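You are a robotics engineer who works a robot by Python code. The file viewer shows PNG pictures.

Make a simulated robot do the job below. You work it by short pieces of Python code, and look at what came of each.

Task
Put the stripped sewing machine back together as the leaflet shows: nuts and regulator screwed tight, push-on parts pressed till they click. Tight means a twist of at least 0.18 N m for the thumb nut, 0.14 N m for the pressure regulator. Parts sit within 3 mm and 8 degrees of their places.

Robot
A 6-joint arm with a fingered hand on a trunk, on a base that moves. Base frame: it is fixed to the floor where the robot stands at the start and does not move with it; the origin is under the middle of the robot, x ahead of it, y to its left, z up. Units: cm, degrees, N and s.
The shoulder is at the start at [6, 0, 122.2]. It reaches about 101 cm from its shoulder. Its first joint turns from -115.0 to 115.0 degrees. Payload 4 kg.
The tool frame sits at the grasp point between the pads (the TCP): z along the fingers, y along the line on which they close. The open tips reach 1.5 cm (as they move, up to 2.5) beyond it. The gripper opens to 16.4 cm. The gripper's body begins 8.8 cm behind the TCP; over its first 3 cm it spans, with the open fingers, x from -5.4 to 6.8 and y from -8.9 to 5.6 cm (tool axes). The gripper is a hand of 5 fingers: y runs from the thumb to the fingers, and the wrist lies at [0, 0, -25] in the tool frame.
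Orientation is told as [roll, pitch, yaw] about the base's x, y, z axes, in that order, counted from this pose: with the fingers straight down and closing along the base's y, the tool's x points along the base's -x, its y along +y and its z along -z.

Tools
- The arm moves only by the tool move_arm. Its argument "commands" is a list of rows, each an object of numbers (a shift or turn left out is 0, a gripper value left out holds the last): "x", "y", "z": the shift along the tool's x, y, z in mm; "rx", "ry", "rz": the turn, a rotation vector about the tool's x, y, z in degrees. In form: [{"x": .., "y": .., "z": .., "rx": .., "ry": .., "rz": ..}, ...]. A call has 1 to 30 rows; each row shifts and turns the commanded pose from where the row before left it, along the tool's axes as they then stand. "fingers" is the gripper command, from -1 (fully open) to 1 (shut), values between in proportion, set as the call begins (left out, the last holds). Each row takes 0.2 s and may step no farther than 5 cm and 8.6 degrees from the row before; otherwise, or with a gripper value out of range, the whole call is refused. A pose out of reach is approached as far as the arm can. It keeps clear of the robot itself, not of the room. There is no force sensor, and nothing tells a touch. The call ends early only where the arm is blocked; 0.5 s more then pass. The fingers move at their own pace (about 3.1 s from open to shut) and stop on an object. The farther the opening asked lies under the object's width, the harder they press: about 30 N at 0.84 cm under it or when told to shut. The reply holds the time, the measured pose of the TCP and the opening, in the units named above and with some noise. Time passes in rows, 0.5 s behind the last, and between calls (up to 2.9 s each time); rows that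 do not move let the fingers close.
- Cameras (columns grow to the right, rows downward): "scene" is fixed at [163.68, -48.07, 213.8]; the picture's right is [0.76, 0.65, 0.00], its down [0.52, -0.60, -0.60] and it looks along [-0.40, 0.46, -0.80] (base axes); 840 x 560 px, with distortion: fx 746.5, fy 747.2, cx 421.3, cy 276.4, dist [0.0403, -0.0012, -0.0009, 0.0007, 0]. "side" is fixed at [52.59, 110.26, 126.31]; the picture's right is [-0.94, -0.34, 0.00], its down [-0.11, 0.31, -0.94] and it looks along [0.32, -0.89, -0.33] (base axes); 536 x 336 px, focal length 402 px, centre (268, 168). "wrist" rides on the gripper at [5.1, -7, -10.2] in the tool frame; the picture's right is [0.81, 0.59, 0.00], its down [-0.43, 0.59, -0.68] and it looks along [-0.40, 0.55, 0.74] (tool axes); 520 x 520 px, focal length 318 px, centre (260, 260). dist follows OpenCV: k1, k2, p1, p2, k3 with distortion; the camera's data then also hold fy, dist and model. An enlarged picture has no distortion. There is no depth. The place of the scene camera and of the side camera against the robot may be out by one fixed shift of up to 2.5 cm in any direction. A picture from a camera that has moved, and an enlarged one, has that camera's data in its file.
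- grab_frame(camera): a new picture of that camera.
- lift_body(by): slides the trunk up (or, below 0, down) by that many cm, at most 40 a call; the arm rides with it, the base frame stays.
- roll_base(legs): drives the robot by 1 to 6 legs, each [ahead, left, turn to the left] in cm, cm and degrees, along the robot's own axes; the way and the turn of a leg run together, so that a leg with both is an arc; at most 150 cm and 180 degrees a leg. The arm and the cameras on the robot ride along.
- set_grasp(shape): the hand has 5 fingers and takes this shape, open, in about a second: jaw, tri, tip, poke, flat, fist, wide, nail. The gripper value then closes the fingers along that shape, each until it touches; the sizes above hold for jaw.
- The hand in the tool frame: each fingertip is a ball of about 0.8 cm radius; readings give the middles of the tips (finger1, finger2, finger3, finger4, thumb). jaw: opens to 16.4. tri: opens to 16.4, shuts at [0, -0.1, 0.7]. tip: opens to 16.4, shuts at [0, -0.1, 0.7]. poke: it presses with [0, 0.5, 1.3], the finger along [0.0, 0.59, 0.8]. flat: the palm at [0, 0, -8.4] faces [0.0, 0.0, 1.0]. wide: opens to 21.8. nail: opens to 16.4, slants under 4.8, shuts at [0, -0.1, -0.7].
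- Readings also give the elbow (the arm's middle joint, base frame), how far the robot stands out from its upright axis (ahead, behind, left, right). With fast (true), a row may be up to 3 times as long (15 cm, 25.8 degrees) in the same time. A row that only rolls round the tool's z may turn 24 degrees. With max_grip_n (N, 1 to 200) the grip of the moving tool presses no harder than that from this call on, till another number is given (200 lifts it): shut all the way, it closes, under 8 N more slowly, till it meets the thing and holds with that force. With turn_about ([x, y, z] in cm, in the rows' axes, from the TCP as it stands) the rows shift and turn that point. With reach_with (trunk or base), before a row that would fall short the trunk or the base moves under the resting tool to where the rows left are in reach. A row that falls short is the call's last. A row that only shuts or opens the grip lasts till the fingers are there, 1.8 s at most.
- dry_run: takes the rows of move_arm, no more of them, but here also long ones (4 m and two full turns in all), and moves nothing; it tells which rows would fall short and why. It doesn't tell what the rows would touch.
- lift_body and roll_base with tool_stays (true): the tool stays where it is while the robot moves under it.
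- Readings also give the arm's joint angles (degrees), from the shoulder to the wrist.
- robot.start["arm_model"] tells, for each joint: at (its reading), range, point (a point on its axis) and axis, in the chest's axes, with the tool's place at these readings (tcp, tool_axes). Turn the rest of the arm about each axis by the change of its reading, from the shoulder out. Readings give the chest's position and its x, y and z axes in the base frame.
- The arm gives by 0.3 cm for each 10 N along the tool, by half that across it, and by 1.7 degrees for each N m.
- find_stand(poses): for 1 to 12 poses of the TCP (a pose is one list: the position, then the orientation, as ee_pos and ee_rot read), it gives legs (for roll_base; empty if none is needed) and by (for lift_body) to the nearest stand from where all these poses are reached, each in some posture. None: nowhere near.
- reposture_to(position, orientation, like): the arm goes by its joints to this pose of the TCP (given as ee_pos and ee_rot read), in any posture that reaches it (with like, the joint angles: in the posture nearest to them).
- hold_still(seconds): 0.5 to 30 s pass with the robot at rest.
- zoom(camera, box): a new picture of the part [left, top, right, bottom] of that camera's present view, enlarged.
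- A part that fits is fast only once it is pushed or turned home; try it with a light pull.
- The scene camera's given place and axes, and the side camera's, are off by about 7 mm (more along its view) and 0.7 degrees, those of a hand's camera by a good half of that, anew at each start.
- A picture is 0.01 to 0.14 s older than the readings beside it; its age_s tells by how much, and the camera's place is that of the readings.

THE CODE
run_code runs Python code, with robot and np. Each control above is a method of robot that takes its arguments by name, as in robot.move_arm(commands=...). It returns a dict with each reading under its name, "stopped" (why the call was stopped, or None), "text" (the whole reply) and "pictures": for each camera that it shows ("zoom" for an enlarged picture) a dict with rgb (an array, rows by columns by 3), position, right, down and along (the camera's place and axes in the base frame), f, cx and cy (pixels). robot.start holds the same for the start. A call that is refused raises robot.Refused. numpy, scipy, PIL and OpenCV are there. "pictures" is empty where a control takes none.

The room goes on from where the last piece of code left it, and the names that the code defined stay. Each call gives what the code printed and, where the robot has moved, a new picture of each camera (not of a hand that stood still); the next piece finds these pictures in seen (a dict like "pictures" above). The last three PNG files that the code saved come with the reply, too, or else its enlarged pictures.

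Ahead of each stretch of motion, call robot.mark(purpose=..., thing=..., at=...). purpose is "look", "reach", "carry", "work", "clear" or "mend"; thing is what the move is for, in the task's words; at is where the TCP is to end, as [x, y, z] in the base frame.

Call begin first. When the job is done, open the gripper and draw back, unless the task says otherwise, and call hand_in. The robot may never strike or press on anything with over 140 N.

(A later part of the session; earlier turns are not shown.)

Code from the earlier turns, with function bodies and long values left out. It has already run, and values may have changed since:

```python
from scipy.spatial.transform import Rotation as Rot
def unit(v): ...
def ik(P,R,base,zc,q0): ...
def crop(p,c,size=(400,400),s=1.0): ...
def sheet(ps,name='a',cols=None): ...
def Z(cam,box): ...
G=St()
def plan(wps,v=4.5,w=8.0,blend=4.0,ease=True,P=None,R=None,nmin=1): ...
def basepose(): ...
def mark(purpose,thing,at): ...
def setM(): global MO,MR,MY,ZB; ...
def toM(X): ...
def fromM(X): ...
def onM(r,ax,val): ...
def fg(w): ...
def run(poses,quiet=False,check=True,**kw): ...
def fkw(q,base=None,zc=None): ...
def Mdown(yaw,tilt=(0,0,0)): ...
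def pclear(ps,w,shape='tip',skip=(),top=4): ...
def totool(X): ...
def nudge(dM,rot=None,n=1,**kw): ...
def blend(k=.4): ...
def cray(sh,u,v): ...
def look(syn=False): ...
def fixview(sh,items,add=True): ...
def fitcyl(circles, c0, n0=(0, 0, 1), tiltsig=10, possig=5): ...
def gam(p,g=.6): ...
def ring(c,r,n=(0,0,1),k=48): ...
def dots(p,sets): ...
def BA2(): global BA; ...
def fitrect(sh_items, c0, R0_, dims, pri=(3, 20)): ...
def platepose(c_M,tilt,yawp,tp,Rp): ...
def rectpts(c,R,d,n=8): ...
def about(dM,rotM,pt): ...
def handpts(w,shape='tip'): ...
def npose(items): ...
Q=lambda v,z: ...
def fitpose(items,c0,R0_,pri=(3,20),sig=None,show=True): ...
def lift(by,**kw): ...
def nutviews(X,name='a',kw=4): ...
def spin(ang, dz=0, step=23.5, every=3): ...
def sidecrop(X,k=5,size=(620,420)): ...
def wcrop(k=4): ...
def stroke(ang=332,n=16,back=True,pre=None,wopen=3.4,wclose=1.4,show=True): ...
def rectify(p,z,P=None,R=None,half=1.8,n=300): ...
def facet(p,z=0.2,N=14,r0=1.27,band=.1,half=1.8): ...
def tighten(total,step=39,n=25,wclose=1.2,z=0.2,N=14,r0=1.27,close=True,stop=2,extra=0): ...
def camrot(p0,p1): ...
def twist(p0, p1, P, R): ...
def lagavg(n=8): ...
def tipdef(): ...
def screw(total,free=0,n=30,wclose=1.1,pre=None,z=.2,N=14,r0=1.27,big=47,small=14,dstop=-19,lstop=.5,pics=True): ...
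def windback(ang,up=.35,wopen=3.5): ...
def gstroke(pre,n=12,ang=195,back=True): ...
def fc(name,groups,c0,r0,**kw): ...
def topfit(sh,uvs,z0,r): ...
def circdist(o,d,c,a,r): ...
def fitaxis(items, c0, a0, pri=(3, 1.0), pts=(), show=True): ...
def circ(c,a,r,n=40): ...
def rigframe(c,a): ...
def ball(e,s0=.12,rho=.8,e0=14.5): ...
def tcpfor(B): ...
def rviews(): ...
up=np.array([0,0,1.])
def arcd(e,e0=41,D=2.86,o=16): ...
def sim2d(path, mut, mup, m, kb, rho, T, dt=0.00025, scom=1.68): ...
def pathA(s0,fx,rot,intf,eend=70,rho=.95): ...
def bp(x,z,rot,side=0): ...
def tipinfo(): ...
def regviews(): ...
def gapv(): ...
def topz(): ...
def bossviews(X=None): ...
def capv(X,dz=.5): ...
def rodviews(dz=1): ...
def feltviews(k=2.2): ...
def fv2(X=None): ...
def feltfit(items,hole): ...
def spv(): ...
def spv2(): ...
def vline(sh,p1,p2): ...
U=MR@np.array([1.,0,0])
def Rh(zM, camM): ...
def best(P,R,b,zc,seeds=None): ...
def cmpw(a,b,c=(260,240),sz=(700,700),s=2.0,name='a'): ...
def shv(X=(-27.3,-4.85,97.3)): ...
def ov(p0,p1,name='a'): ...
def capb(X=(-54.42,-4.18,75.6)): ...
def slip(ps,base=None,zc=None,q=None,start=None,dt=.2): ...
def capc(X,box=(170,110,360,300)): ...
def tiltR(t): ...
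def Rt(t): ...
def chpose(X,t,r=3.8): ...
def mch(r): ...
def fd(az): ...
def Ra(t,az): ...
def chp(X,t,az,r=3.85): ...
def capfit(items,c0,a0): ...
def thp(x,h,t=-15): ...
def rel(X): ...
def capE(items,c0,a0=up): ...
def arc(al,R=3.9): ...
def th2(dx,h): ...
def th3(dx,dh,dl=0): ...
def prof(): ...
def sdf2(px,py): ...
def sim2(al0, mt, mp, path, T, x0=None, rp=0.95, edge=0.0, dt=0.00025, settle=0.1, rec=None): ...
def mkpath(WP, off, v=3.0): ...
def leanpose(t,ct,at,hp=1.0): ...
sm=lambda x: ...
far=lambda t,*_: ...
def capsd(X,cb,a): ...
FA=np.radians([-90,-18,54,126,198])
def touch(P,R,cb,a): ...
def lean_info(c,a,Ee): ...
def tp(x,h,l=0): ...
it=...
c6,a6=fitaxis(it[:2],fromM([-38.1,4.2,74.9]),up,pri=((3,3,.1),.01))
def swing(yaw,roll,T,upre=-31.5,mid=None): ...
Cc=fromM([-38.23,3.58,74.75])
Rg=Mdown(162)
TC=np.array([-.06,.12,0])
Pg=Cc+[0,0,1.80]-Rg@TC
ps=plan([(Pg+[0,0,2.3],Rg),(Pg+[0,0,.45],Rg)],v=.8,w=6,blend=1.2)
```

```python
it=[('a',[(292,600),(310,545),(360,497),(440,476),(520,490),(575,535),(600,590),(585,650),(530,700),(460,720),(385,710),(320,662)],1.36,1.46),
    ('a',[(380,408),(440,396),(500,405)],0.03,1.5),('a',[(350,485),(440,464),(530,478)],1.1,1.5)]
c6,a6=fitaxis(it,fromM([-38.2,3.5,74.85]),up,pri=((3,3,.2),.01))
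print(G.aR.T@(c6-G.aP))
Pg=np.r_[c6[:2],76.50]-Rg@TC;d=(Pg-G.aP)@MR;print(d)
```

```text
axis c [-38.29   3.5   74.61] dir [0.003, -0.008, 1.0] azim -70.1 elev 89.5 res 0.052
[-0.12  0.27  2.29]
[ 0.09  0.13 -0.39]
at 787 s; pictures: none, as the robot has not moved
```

```python
P1=G.P+MR@np.array([.03,.05,-.44])
run([(G.P*.4+P1*.6,G.R),(P1,G.R)],quiet=True)
run([(P1,G.R)]*3,fingers=1,max_grip_n=10,quiet=True)
print(G.r['width'],G.r['fingertips'])
look();capc([-38.2,3.5,75.6]);zA=Z('wrist',[170,110,360,300])
```

```text
2.79 [[1.92, -0.67, 0.63], [1.26, 1.54, 0.58], [-1.21, 1.61, 0.56], [-1.93, -0.62, 0.66], [-0.06, -2.05, 0.63]]
  true M [-38.4    3.51  76.42] z-axis [-0.007, 0.0, -1.0] yaw 162.1 dev [-0.1  -0.02 -0.14] [0.02 0.43 0.14] w 2.79
[[1.92, -0.67, 0.63], [1.26, 1.54, 0.58], [-1.21, 1.61, 0.56], [-1.93, -0.62, 0.66], [-0.06, -2.05, 0.63]] [60.88, 21.87, 76.57]
at 790 s; pictures: scene, wrist, side, a.png, b.png
```

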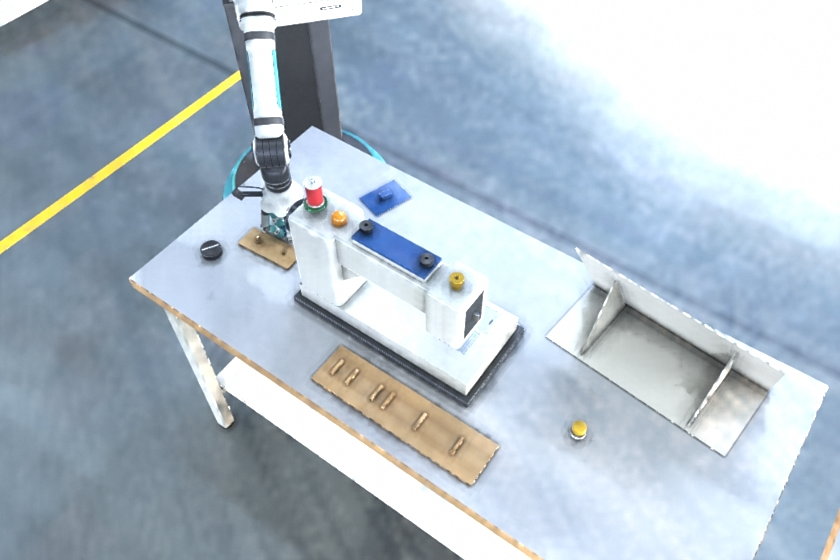

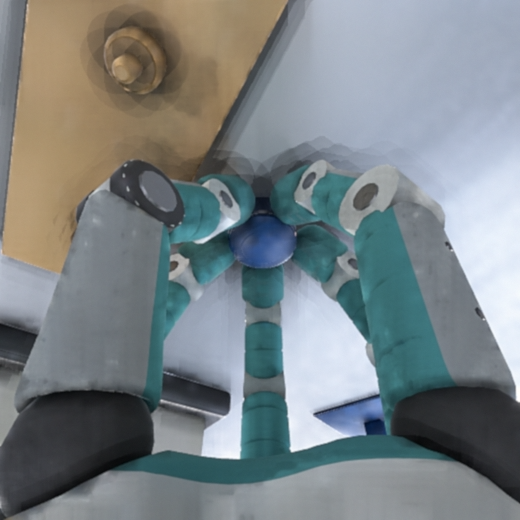

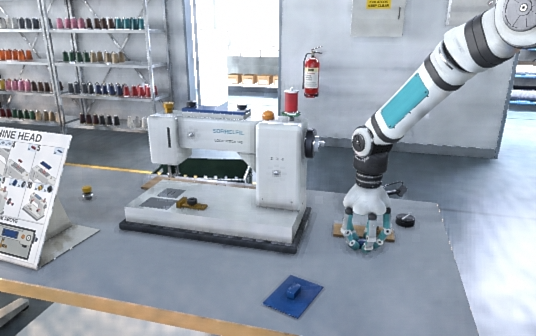

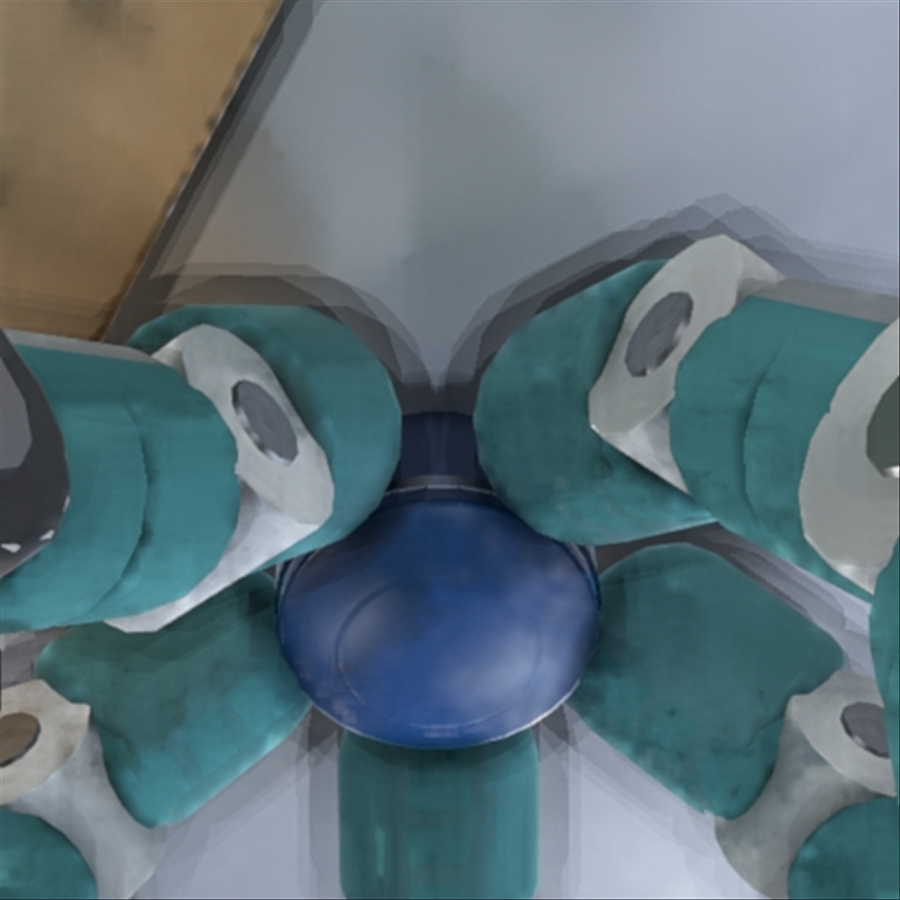

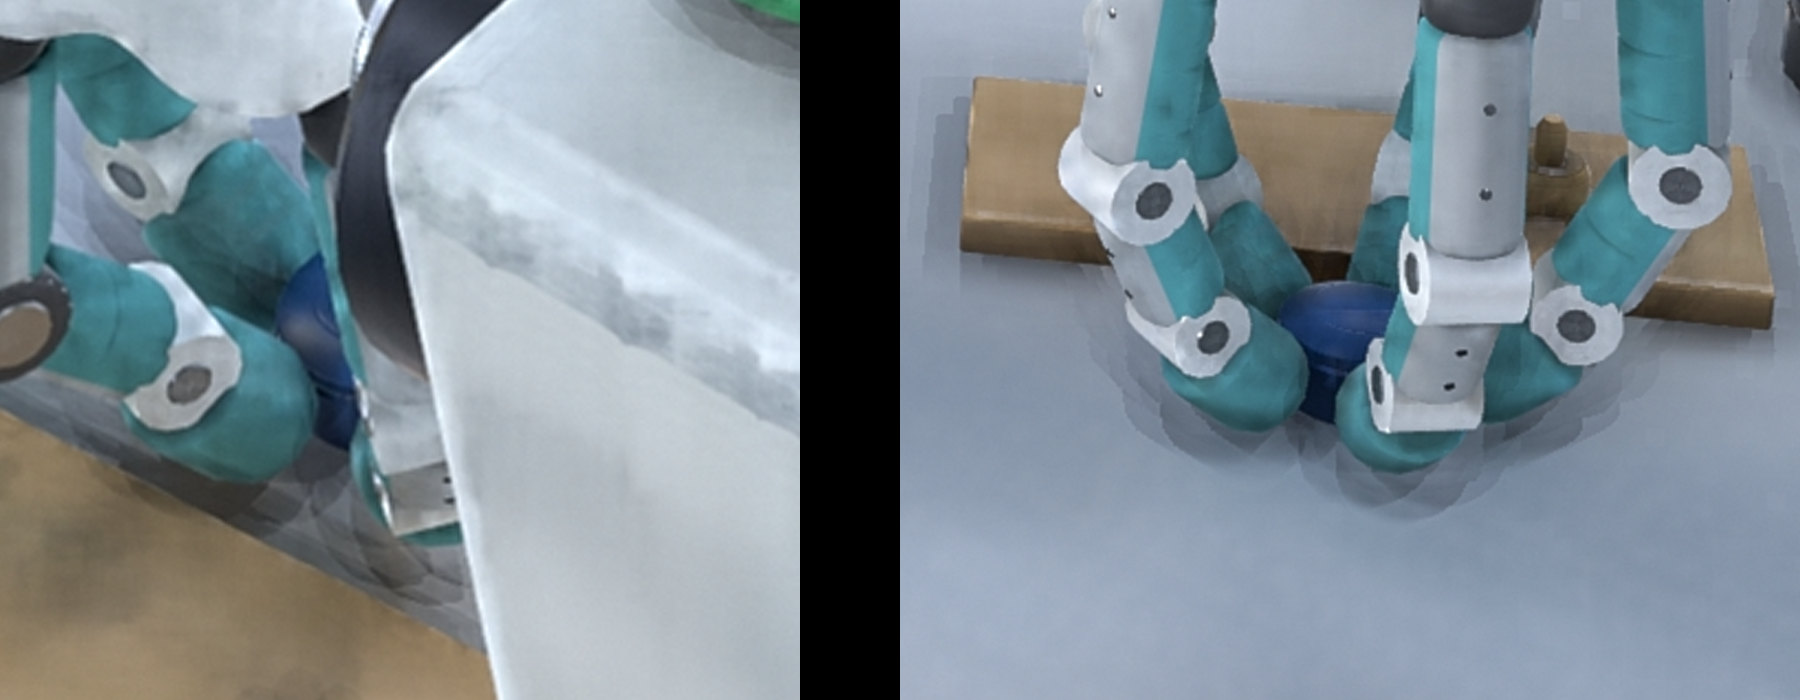

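```python
RS2=Rh([1,0,0],[0,np.sin(np.radians(144)),np.cos(np.radians(144))]);Pe=fromM([-30.6,-4.83,97.34])
b,z=basepose();q0=ik(G.P,G.R,b,z,G.r['joint angles'])[0];q1=ik(Pe,RS2,b,z,[26,63,0,79,109,76,-144])[0];print(q0.round(0),q1.round(0))
N=78
def ss(i): 
    s=i/N;return np.interp(s,[0,.03,.97,1],[0,.015,.985,1])
psJ=[];psC=[]
for i in range(1,N+1):
    s=ss(i);p,r,_=fkw(q0+(q1-q0)*s)[:3] if len(fkw(q0))>2 else (*fkw(q0+(q1-q0)*s),0)
    if i==N: p,r=Pe,RS2
    # Cartesian position, orientation from the joint path
    pc=G.P+(Pe-G.P)*s+[0,0,1.5*min(1,i/3)*(1-s)]-U*3.0*np.sin(np.pi*s**1.6)
    psC.append((pc,r));psJ.append((p+[0,0,2*min(1,i/3)*(1-s)],r))
rot=Rot.from_matrix(RS2@G.R.T).as_rotvec();psS=[(p,Rot.from_rotvec(rot*ss(i+1)).as_matrix()@G.R) for i,(p,r) in enumerate(psC)]
for nm,pp in (('J',psJ),('C',psC),('S',psS)):
    print(nm,(slip(pp)*.019).round(3));pclear(pp[4:],2.8,'jaw',top=4)
```

```text
[   8.   61.    0.   74.   -0.   44. -120.] [  25.   63.    0.   78.  109.   75. -144.]
J [0.07 0.01 0.1 ]
74 rows, ikerr 0.00 q end [  25.   63.    0.   78.  109.   75. -144.] min [   9.   59.    0.   76.    5.   47. -144.] max [  25.   63.    0.   78.  109.   75. -121.] [(1.05, 'shaft', 'f3', 67), (1.4, 'table', 'thumb', 7), (1.69, 'shaft', 'f4', 69), (1.69, 'table', 'f1', 6)]
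C [0.07 0.02 0.11]
74 rows, ikerr 0.00 q end [  25.   63.    0.   78.  109.   75. -144.] min [   9.   60.    0.   59.    5.   50. -144.] max [  28.   65.    0.   78.  109.   75. -122.] [(1.87, 'board1', 'thumb', 0), (2.24, 'peg1', 'thumb', 0), (2.28, 'board1', 'f4', 0), (2.36, 'shaft', 'f2', 73)]
S [0.07 0.03 0.09]
74 rows, ikerr 0.00 q end [  25.   63.    0.   78.  109.   75. -144.] min [  10.   57.    0.   74.    7.   46. -146.] max [  28.   63.    0.   78.  109.   75. -124.] [(1.87, 'board1', 'thumb', 0), (2.26, 'peg1', 'thumb', 0), (2.36, 'board1', 'f4', 0), (2.36, 'shaft', 'f2', 73)]
at 790 s; pictures: none, as the robot has not moved
```

```python
mark('carry','blue cap',fromM([-27.5,-4.83,97.34]))
run(psS[:26])
zB=Z('wrist',[170,110,360,300]);cmpw(zA,zB,(260,300),(900,900),2.6)
```

```text
t 795.0 pos [61.9  19.23 84.42] rot [28.3, -13.1, -35.3] w 2.76 err [-0.15  0.01  0.04] [ 0.19  0.2  -0.35] q [19.8, 57.4, 0.0, 73.8, 39.3, 54.2, -138.6] stop None
at 795 s; pictures: scene, wrist, side, a.png
```

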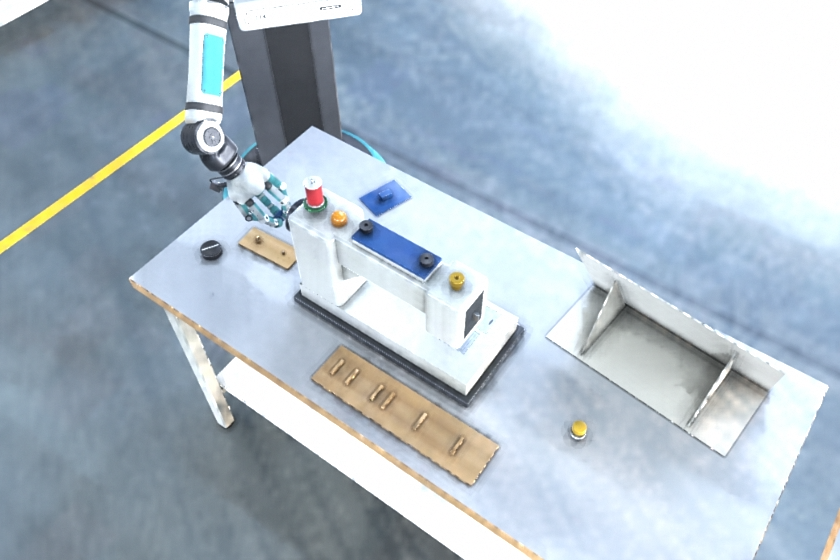

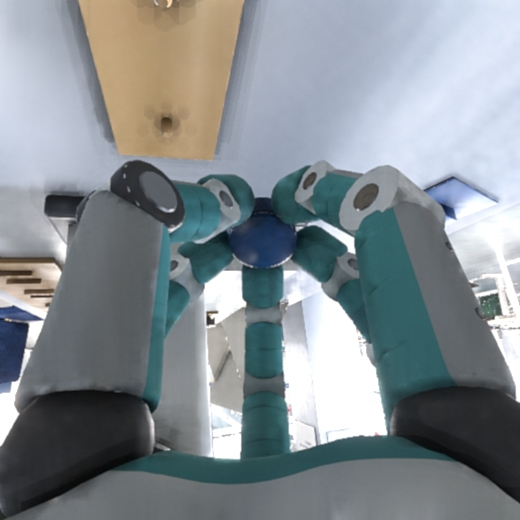

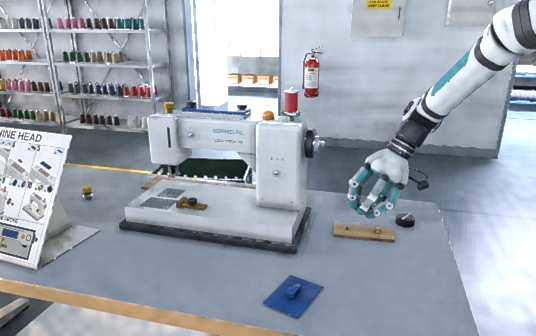

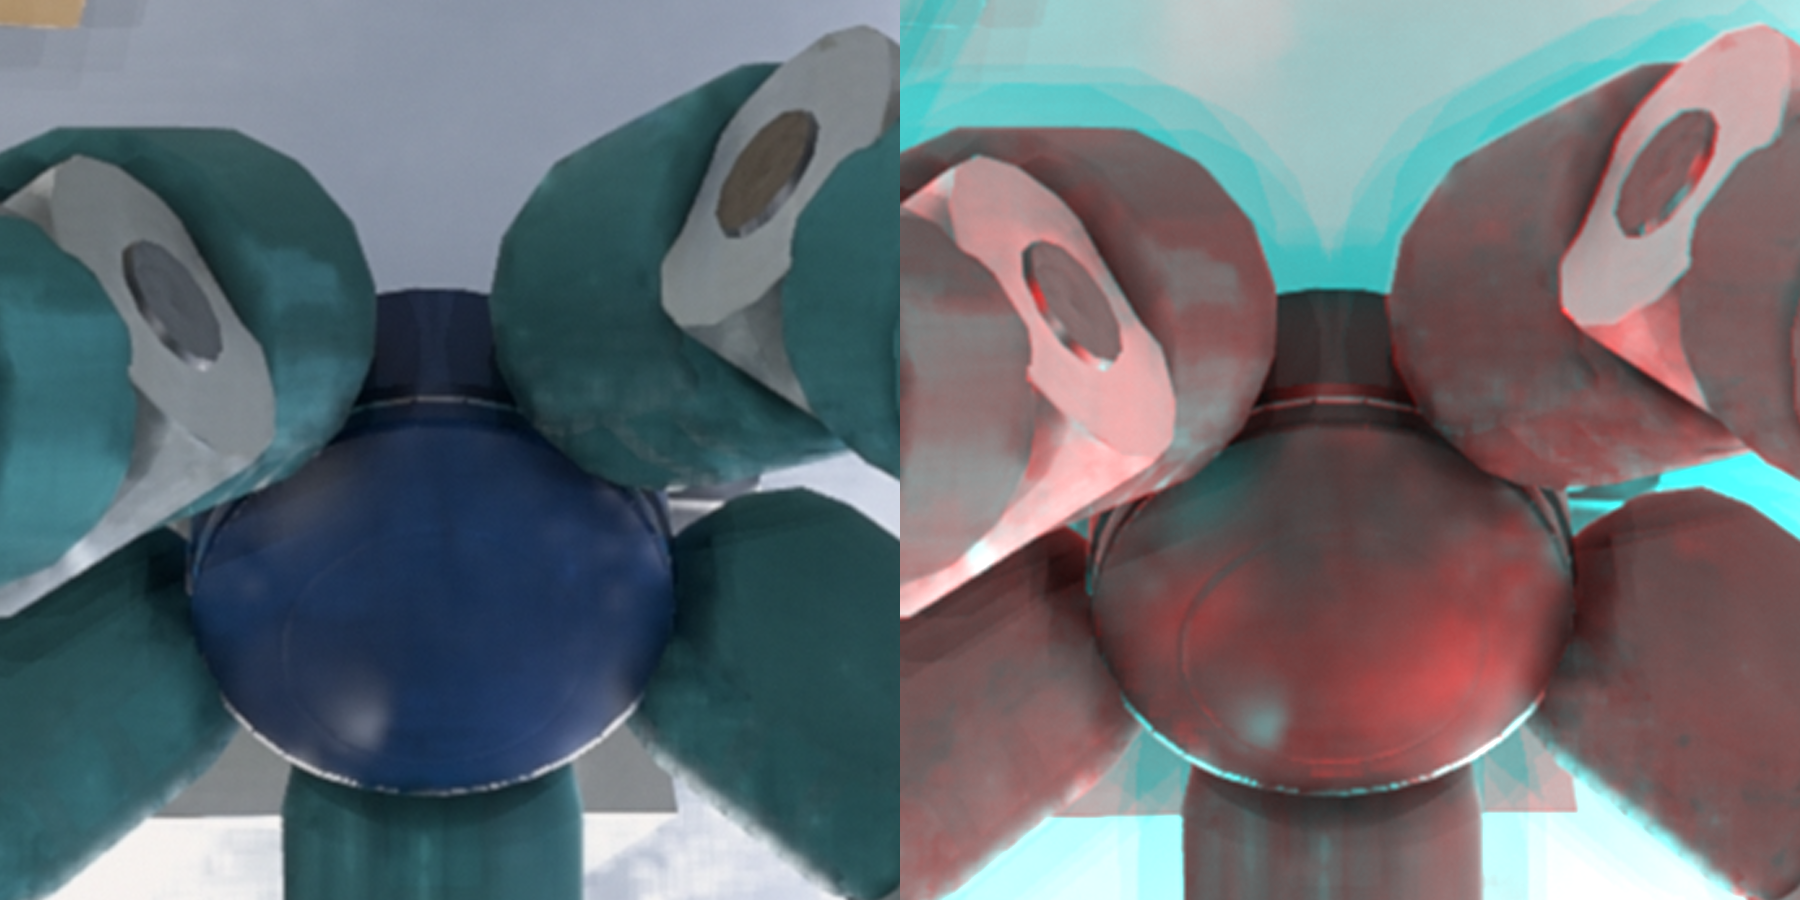

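```python
run(psS[26:])
look();zB=Z('wrist',[170,110,360,300]);shv((-28,-4.85,97.3));cmpw(zA,zB,(260,300),(900,900),2.6,name='c')
```

```text
t 806.2 pos [69.41 14.14 97.25] rot [89.8, 0.2, -84.7] w 2.82 err [ 0.2  -0.09 -0.09] [0.26 0.22 0.1 ] q [25.1, 63.0, 0.0, 78.1, 109.3, 74.9, -143.6] stop None
  true M [-30.48  -4.91  97.26] z-axis [1.0, -0.001, -0.004] yaw 90.0 dev [ 0.12 -0.08 -0.08] [ 0.3   0.22 -0.03] w 2.82
at 806 s; pictures: scene, wrist, side, a.png, b.png, c.png
```

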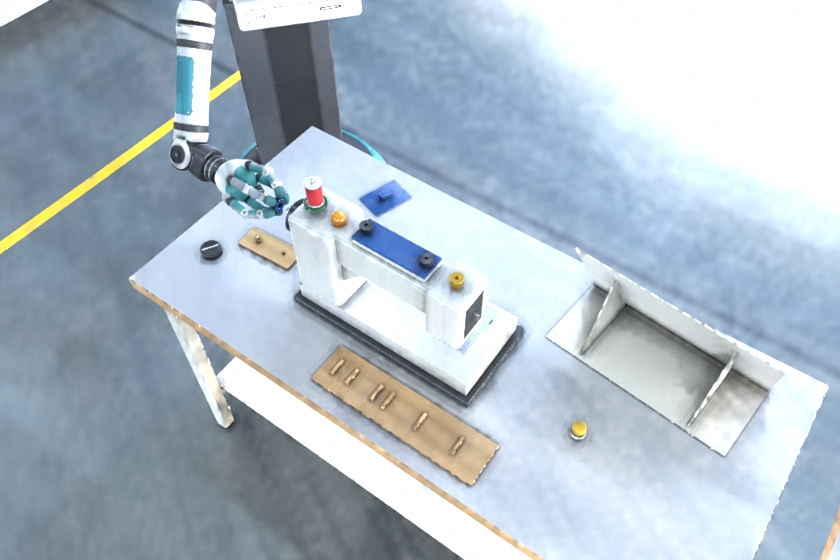

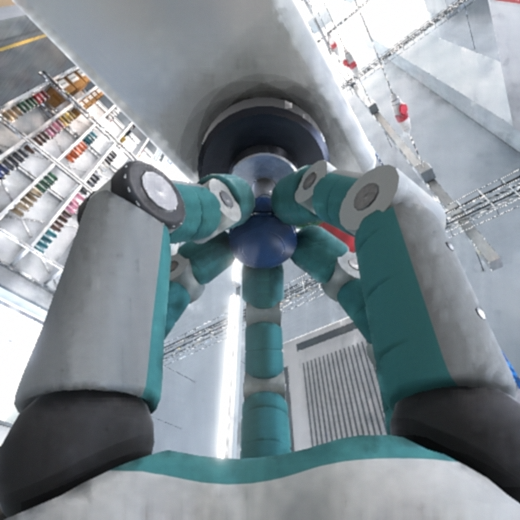

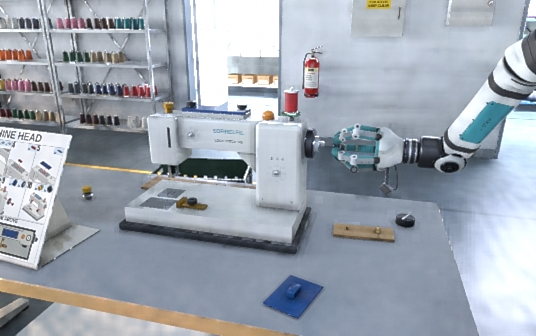

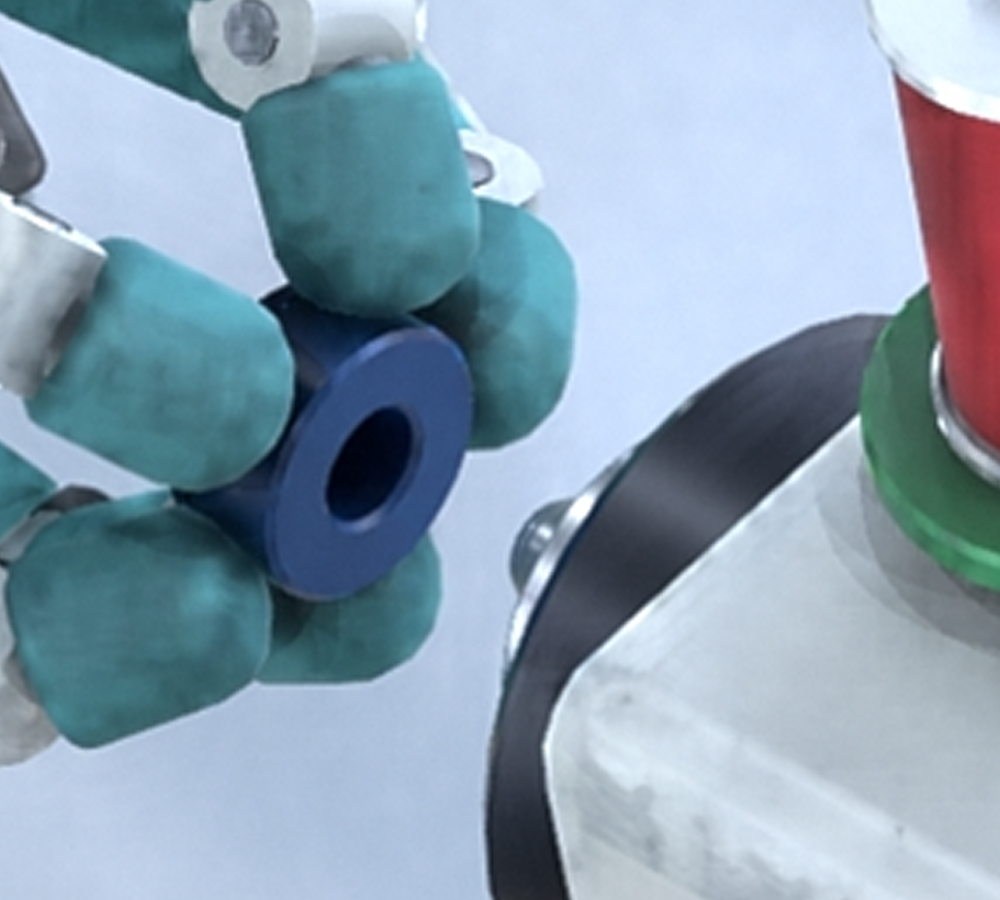

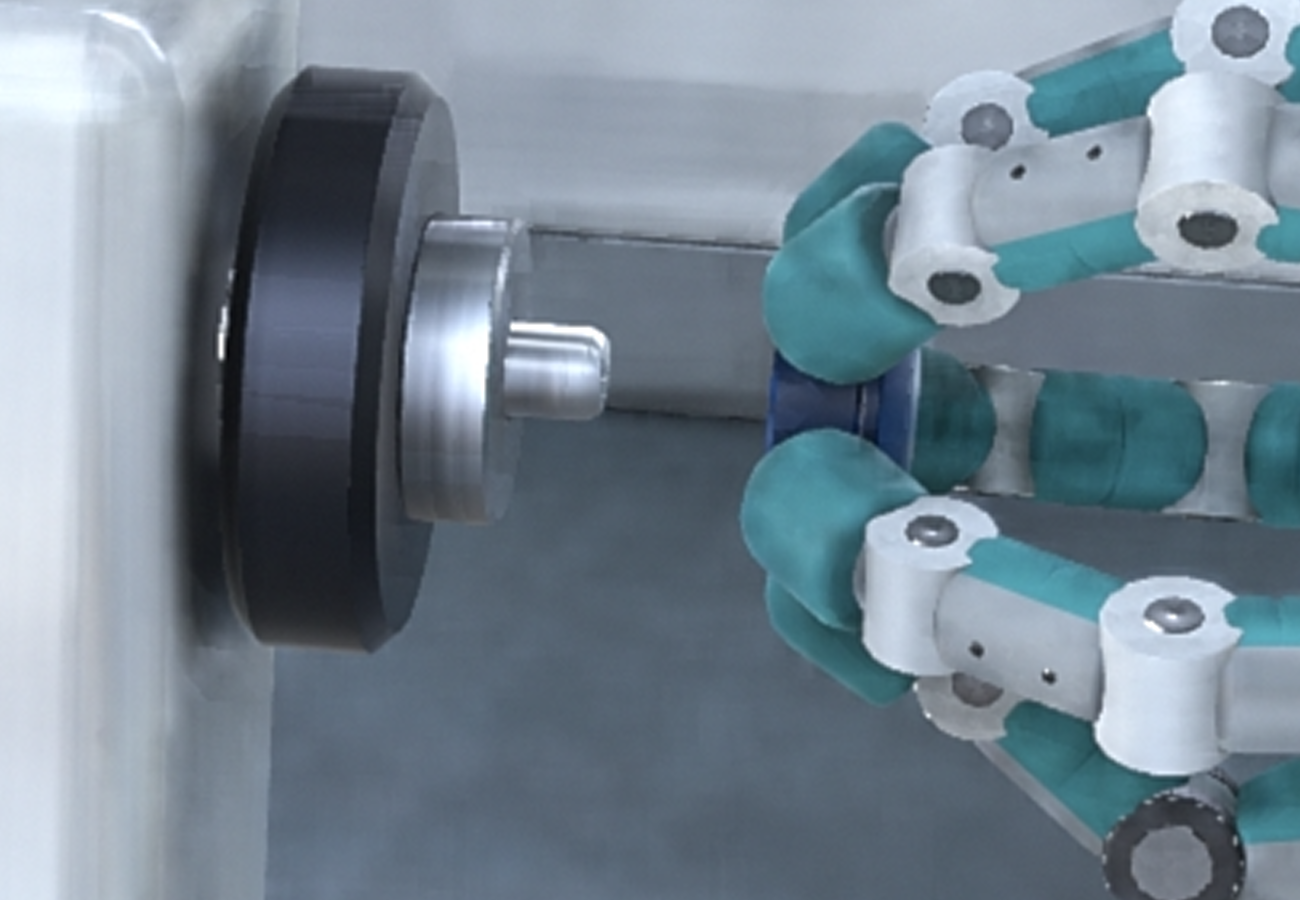

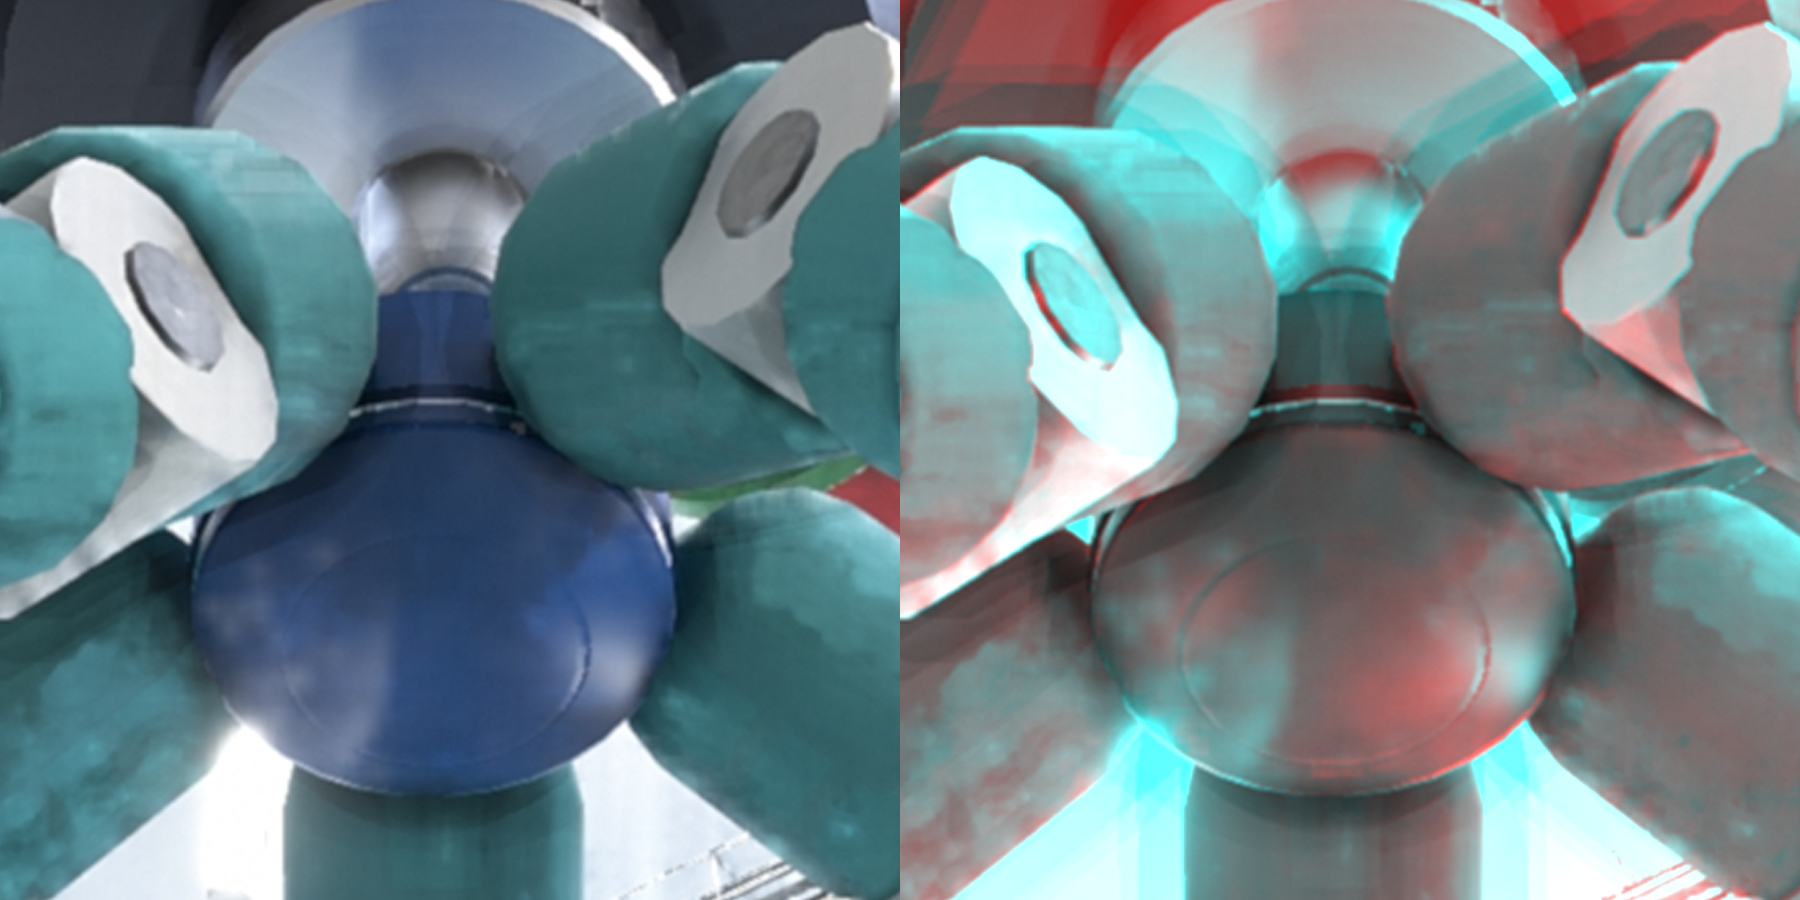

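```python
def line_off(r,P,a=U):
    o,d=r;n=unit(np.cross(d,a));return n@MR,(o-P)@n
S0=fromM([-26.85,-4.83,97.34])
for nm,sh,uv in [('scene bore','a',(373,467)),('scene face','a',(369,462)),('side gap','b',(835,407)),('side f2','b',(1100,438)),('side shaft','b',(560,371)),('side hub','b',(470,369)),('side wheel','b',(335,359))]:
    print(nm,line_off(cray(sh,*uv),S0))
print(onM(cray('a',373,467),2,97.2),onM(cray('b',770,407),1,-3.4),onM(cray('b',500,371),1,-2.9),onM(cray('b',608,373),1,-4.83))
zw=Z('wrist',[190,120,340,270]);sheet([crop(zw,(260,260),(1200,1200),1200/520)],'c')
```

```text
scene bore (array([ 0.  , -0.85, -0.52]), np.float64(0.2057520082600948))
scene face (array([-0.  , -0.85, -0.52]), np.float64(0.1820624874851257))
side gap (array([ 0.  , -0.28,  0.96]), np.float64(-0.20798920404089496))
side f2 (array([ 0.  , -0.28,  0.96]), np.float64(-0.34771720730672373))
side shaft (array([-0.  , -0.28,  0.96]), np.float64(-0.011236012995899738))
side hub (array([-0.  , -0.28,  0.96]), np.float64(-0.07243566247137684))
side wheel (array([ 0.  , -0.28,  0.96]), np.float64(-0.074101977133351))
[-29.06  -4.99  97.2 ] [-29.12  -3.4   97.48] [-25.74  -2.9   97.83] [-26.89  -4.83  97.35]
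at 806 s; pictures: c.png
```

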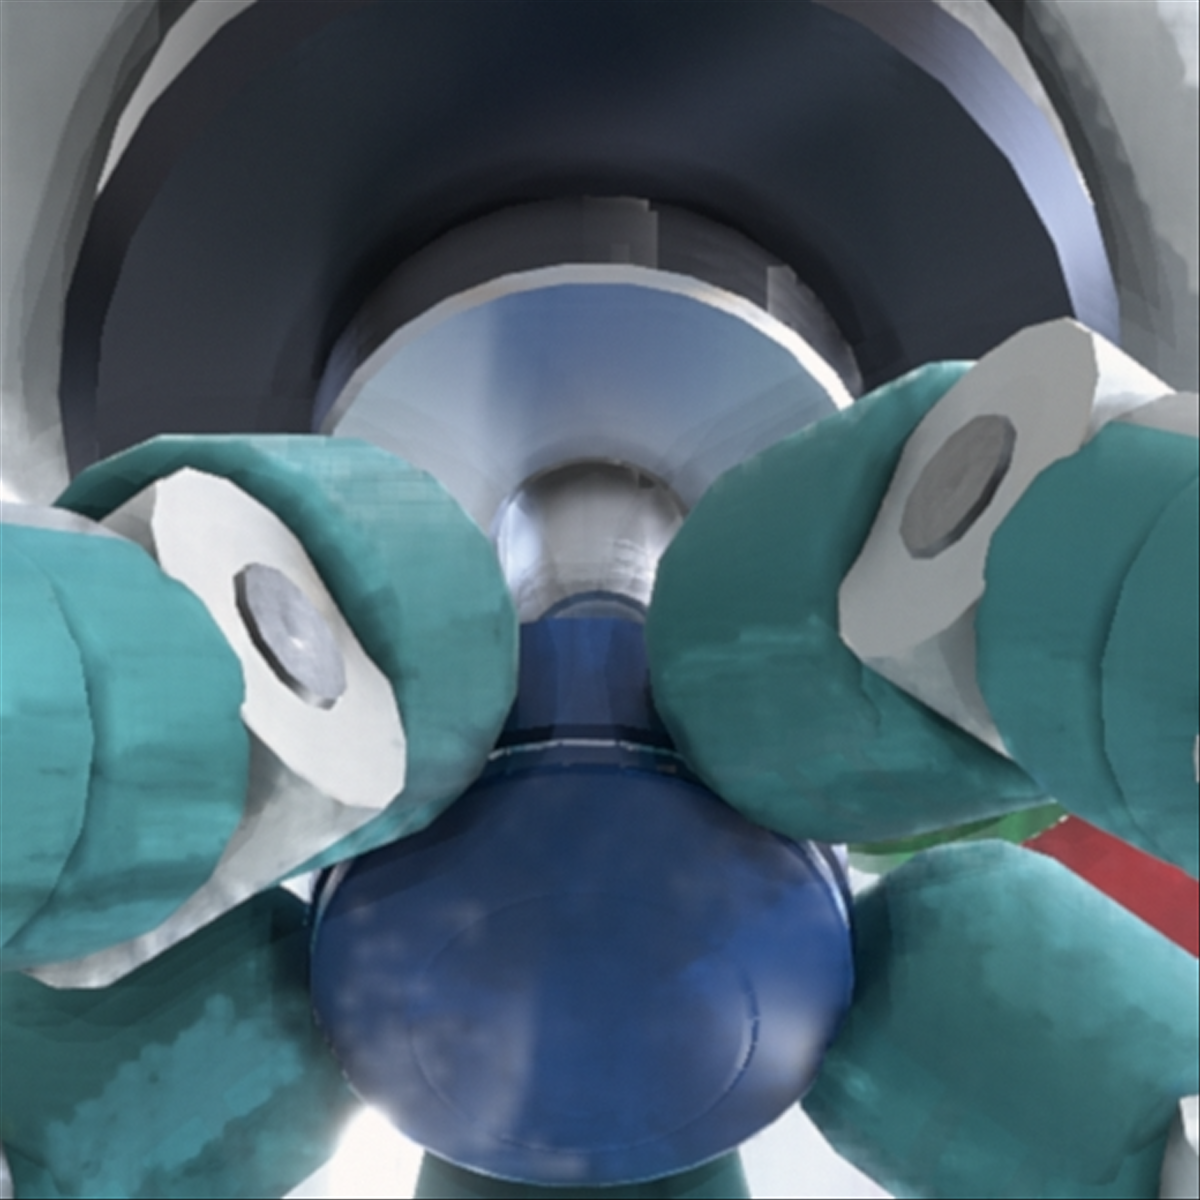

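```python
print('wrist cap',line_off(cray('c',582,970),S0));print('wrist shaft',line_off(cray('c',595,545),S0),line_off(cray('c',597,600),S0));print('wrist hub',line_off(cray('c',590,330),S0))
itc=[('c',[(311,970),(325,895),(380,825),(480,775),(580,762),(690,780),(790,830),(845,915),(853,990),(825,1075),(745,1145),(660,1177),(580,1187),(480,1172),(400,1130),(335,1060)],-1.36,1.46),
     ('c',[(510,746),(580,740),(650,746)],-1.1,1.5),('c',[(530,621),(580,616),(635,620)],-.03,1.5)]
cc,ac=fitaxis(itc,fromM([-28.8,-4.85,97.2]),U,pri=((.3,.3,.3),.03))
ith=[('c',[(325,418),(380,348),(470,288),(580,263),(690,275),(780,320),(850,395)],0,2.0),('c',[(345,330),(420,250),(510,208),(600,197),(700,213),(790,268),(850,355)],1.05,2.02),
     ('c',[(505,505),(540,472),(595,458),(650,472),(683,510)],0,.62)]
ch,ah=fitaxis(ith,fromM([-25.65,-4.83,97.3]),U,pri=((.3,.3,.3),.01))
```

```text
wrist cap (array([0.  , 0.81, 0.58]), np.float64(-0.13197488109160482))
wrist shaft (array([0.  , 0.82, 0.57]), np.float64(-0.002150588191364595)) (array([-0.  ,  0.82,  0.57]), np.float64(0.001606826229279196))
wrist hub (array([-0.  ,  0.82,  0.57]), np.float64(0.0021225595108203352))
  axis c [-28.9   -4.92  97.28] dir [1.0, 0.014, 0.012] azim 0.8 elev 0.7 res 0.057
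  axis c [-25.02  -5.01  97.57] dir [1.0, -0.007, 0.005] azim -0.4 elev 0.3 res 0.044
at 806 s; pictures: none, as the robot has not moved
```

```python
P1=G.P+MR@np.array([1.65,0.0,.23])
run([(G.P+MR@np.array([.6,0,.15]),G.R),(G.P+MR@np.array([1.3,0,.23]),G.R),(P1,G.R)])
look();shv((-27.3,-4.85,97.3));zw=Z('wrist',[190,120,340,270]);sheet([crop(zw,(260,260),(1000,1000),1000/520)],'c')
```

```text
t 807.2 pos [70.93 14.43 97.51] rot [89.8, 0.1, -84.7] w 2.82 err [ 0.07  0.05 -0.06] [0.16 0.22 0.1 ] q [23.7, 63.5, 0.0, 76.6, 110.2, 73.7, -143.0] stop None
  true M [-28.9   -4.8   97.38] z-axis [1.0, 0.001, -0.005] yaw 90.0 dev [ 0.05  0.03 -0.19] [0.16 0.27 0.03] w 2.82
at 807 s; pictures: scene, wrist, side, a.png, b.png, c.png
```

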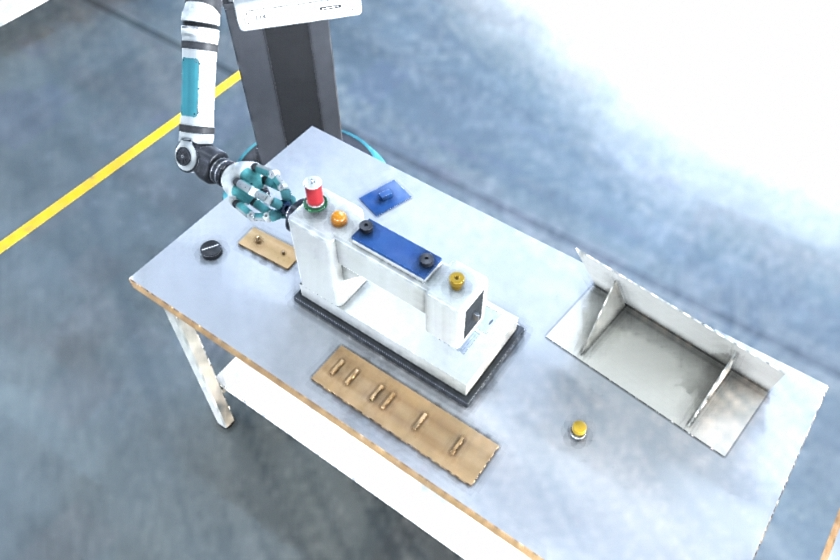

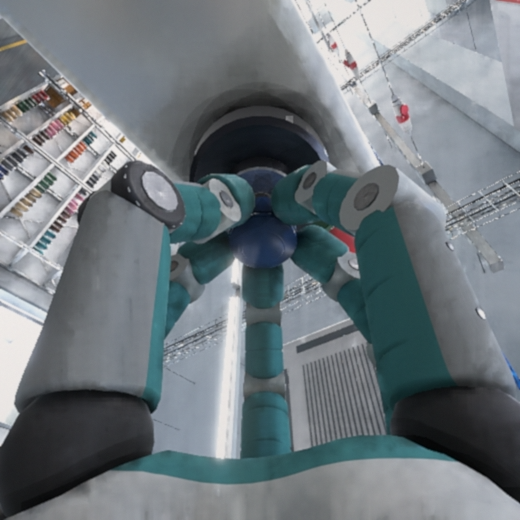

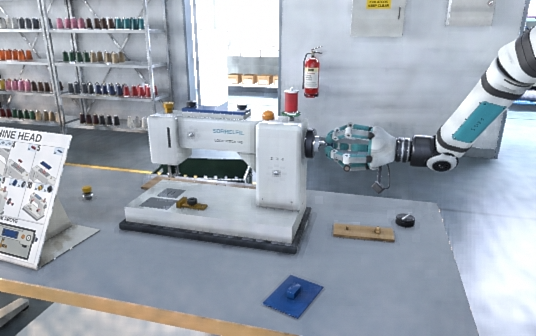

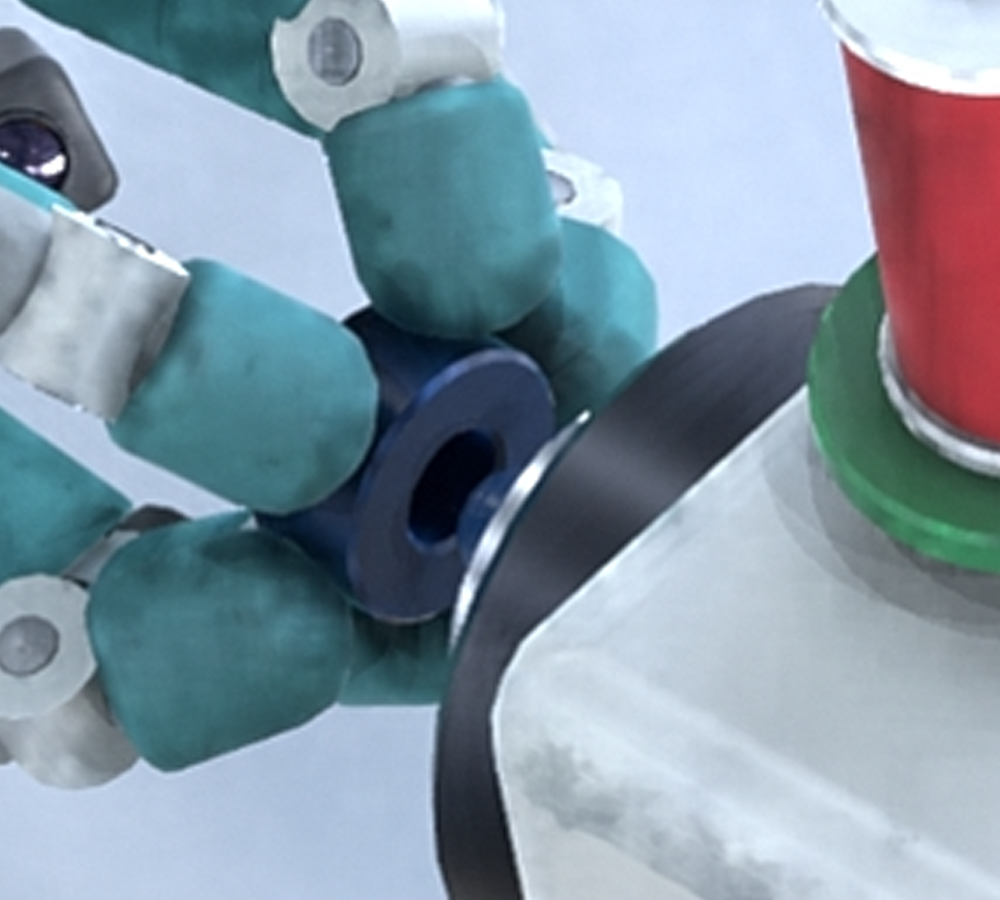

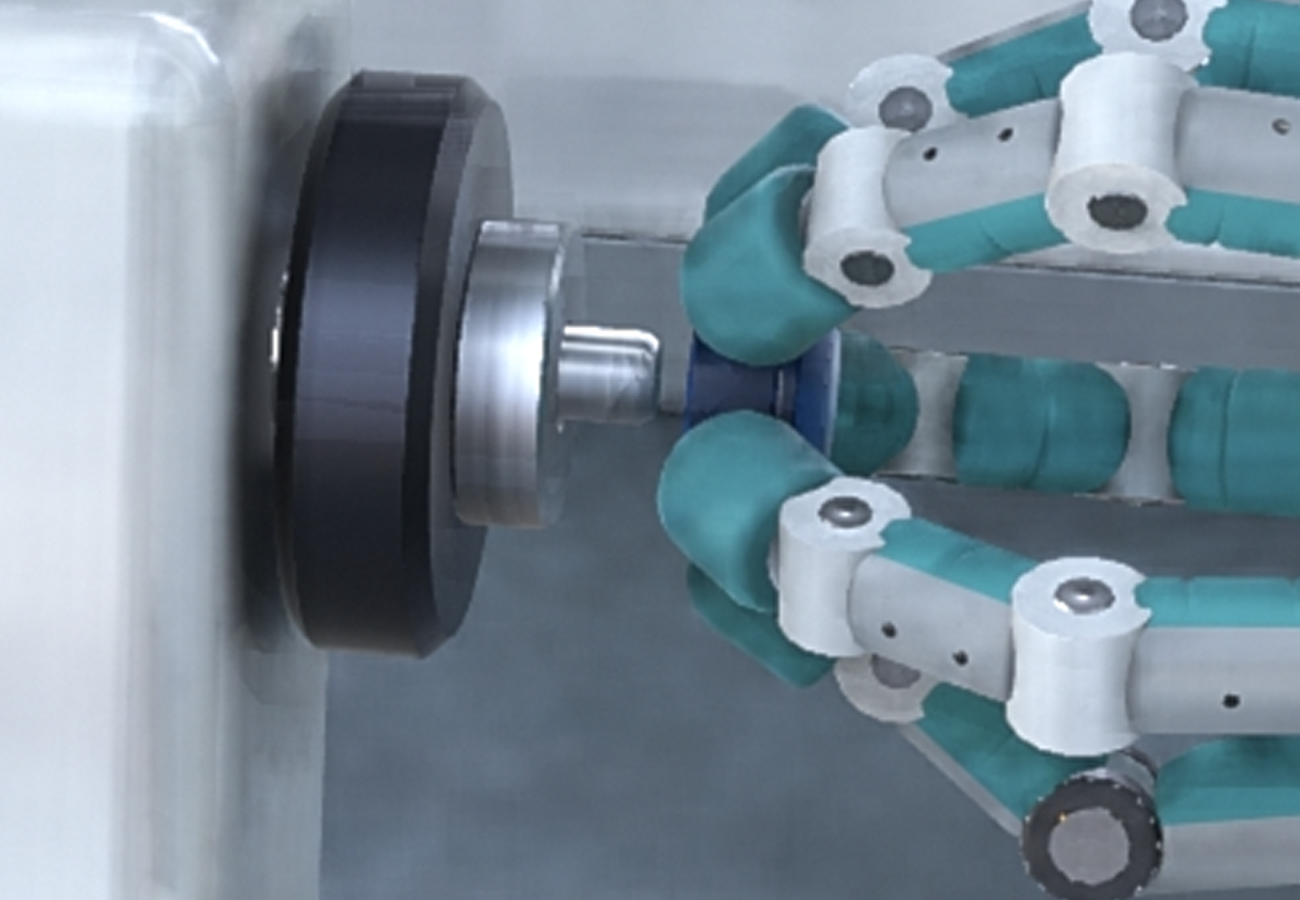

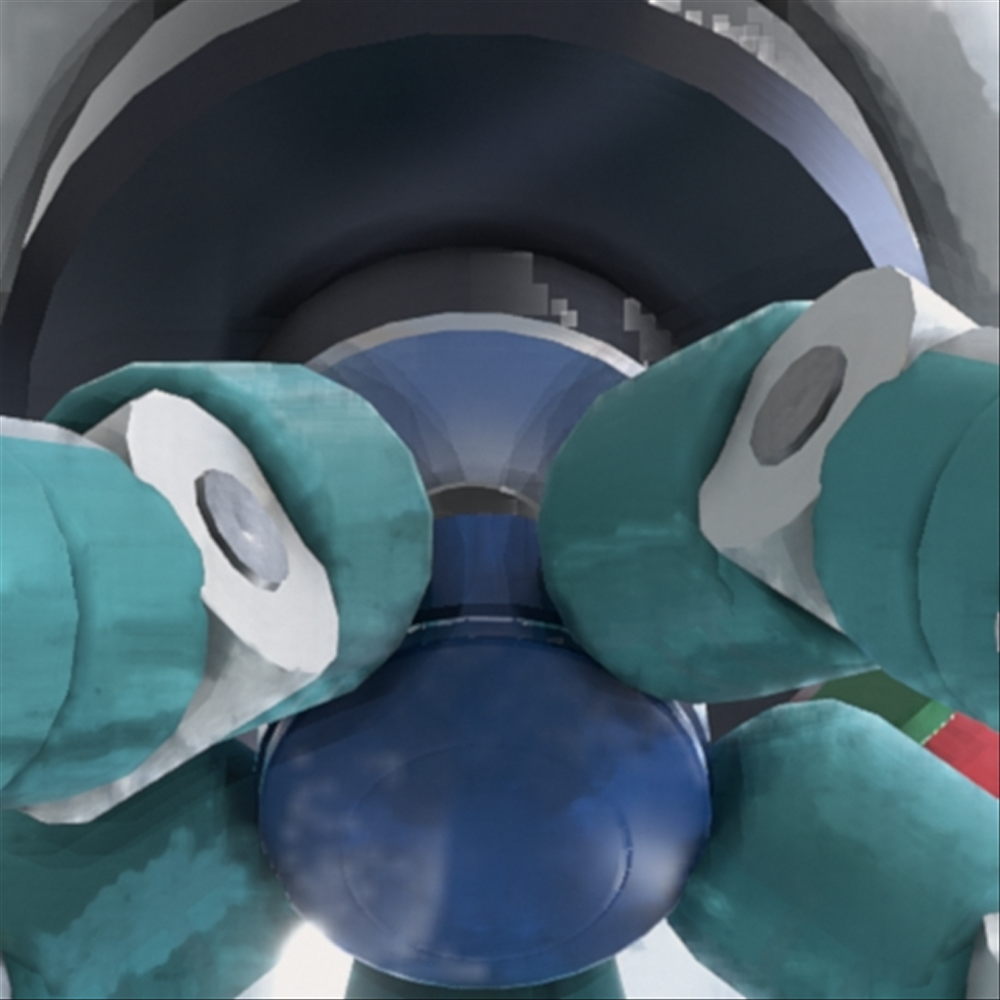

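```python
for nm,sh,uv in [('scene bore','a',(455,489)),('scene face','a',(451,485)),('side gap','b',(755,388)),('side f2','b',(1040,423)),('side shaft','b',(610,374)),('wrist cap','c',(485,808)),('wrist shaft','c',(478,500)),('wrist hub','c',(474,368))]:
    print(nm,line_off(cray(sh,*uv),S0))
```

```text
scene bore (array([ 0.  , -0.85, -0.53]), np.float64(-0.00247247521297864))
scene face (array([ 0.  , -0.85, -0.53]), np.float64(-0.017460724384369714))
side gap (array([ 0.  , -0.28,  0.96]), np.float64(-0.04297017399118018))
side f2 (array([-0.  , -0.28,  0.96]), np.float64(-0.216303092807883))
side shaft (array([ 0.  , -0.28,  0.96]), np.float64(-0.002637676604253087))
wrist cap (array([-0.  ,  0.82,  0.58]), np.float64(0.035228611109655826))
wrist shaft (array([-0.  ,  0.81,  0.58]), np.float64(0.01808693283433359))
wrist hub (array([-0.  ,  0.81,  0.58]), np.float64(-0.00012061597745896748))
at 807 s; pictures: none, as the robot has not moved
```

```python
zB=Z('wrist',[170,110,360,300])
mark('work','blue cap',fromM([-27.4,-4.83,97.36]))
nudge([1.0,-.02,.03],n=4)
look();shv((-27.3,-4.85,97.3));zC=Z('wrist',[170,110,360,300]);cmpw(zB,zC,(260,300),(900,900),2.6,name='c')
```

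```text
true M [-27.97  -4.81  97.59] z-axis [1.0, 0.002, -0.005] yaw 90.1 dev [-0.02  0.04 -0.01] [0.31 0.31 0.09] w 2.82
at 808 s; pictures: scene, wrist, side, a.png, b.png, c.png
```

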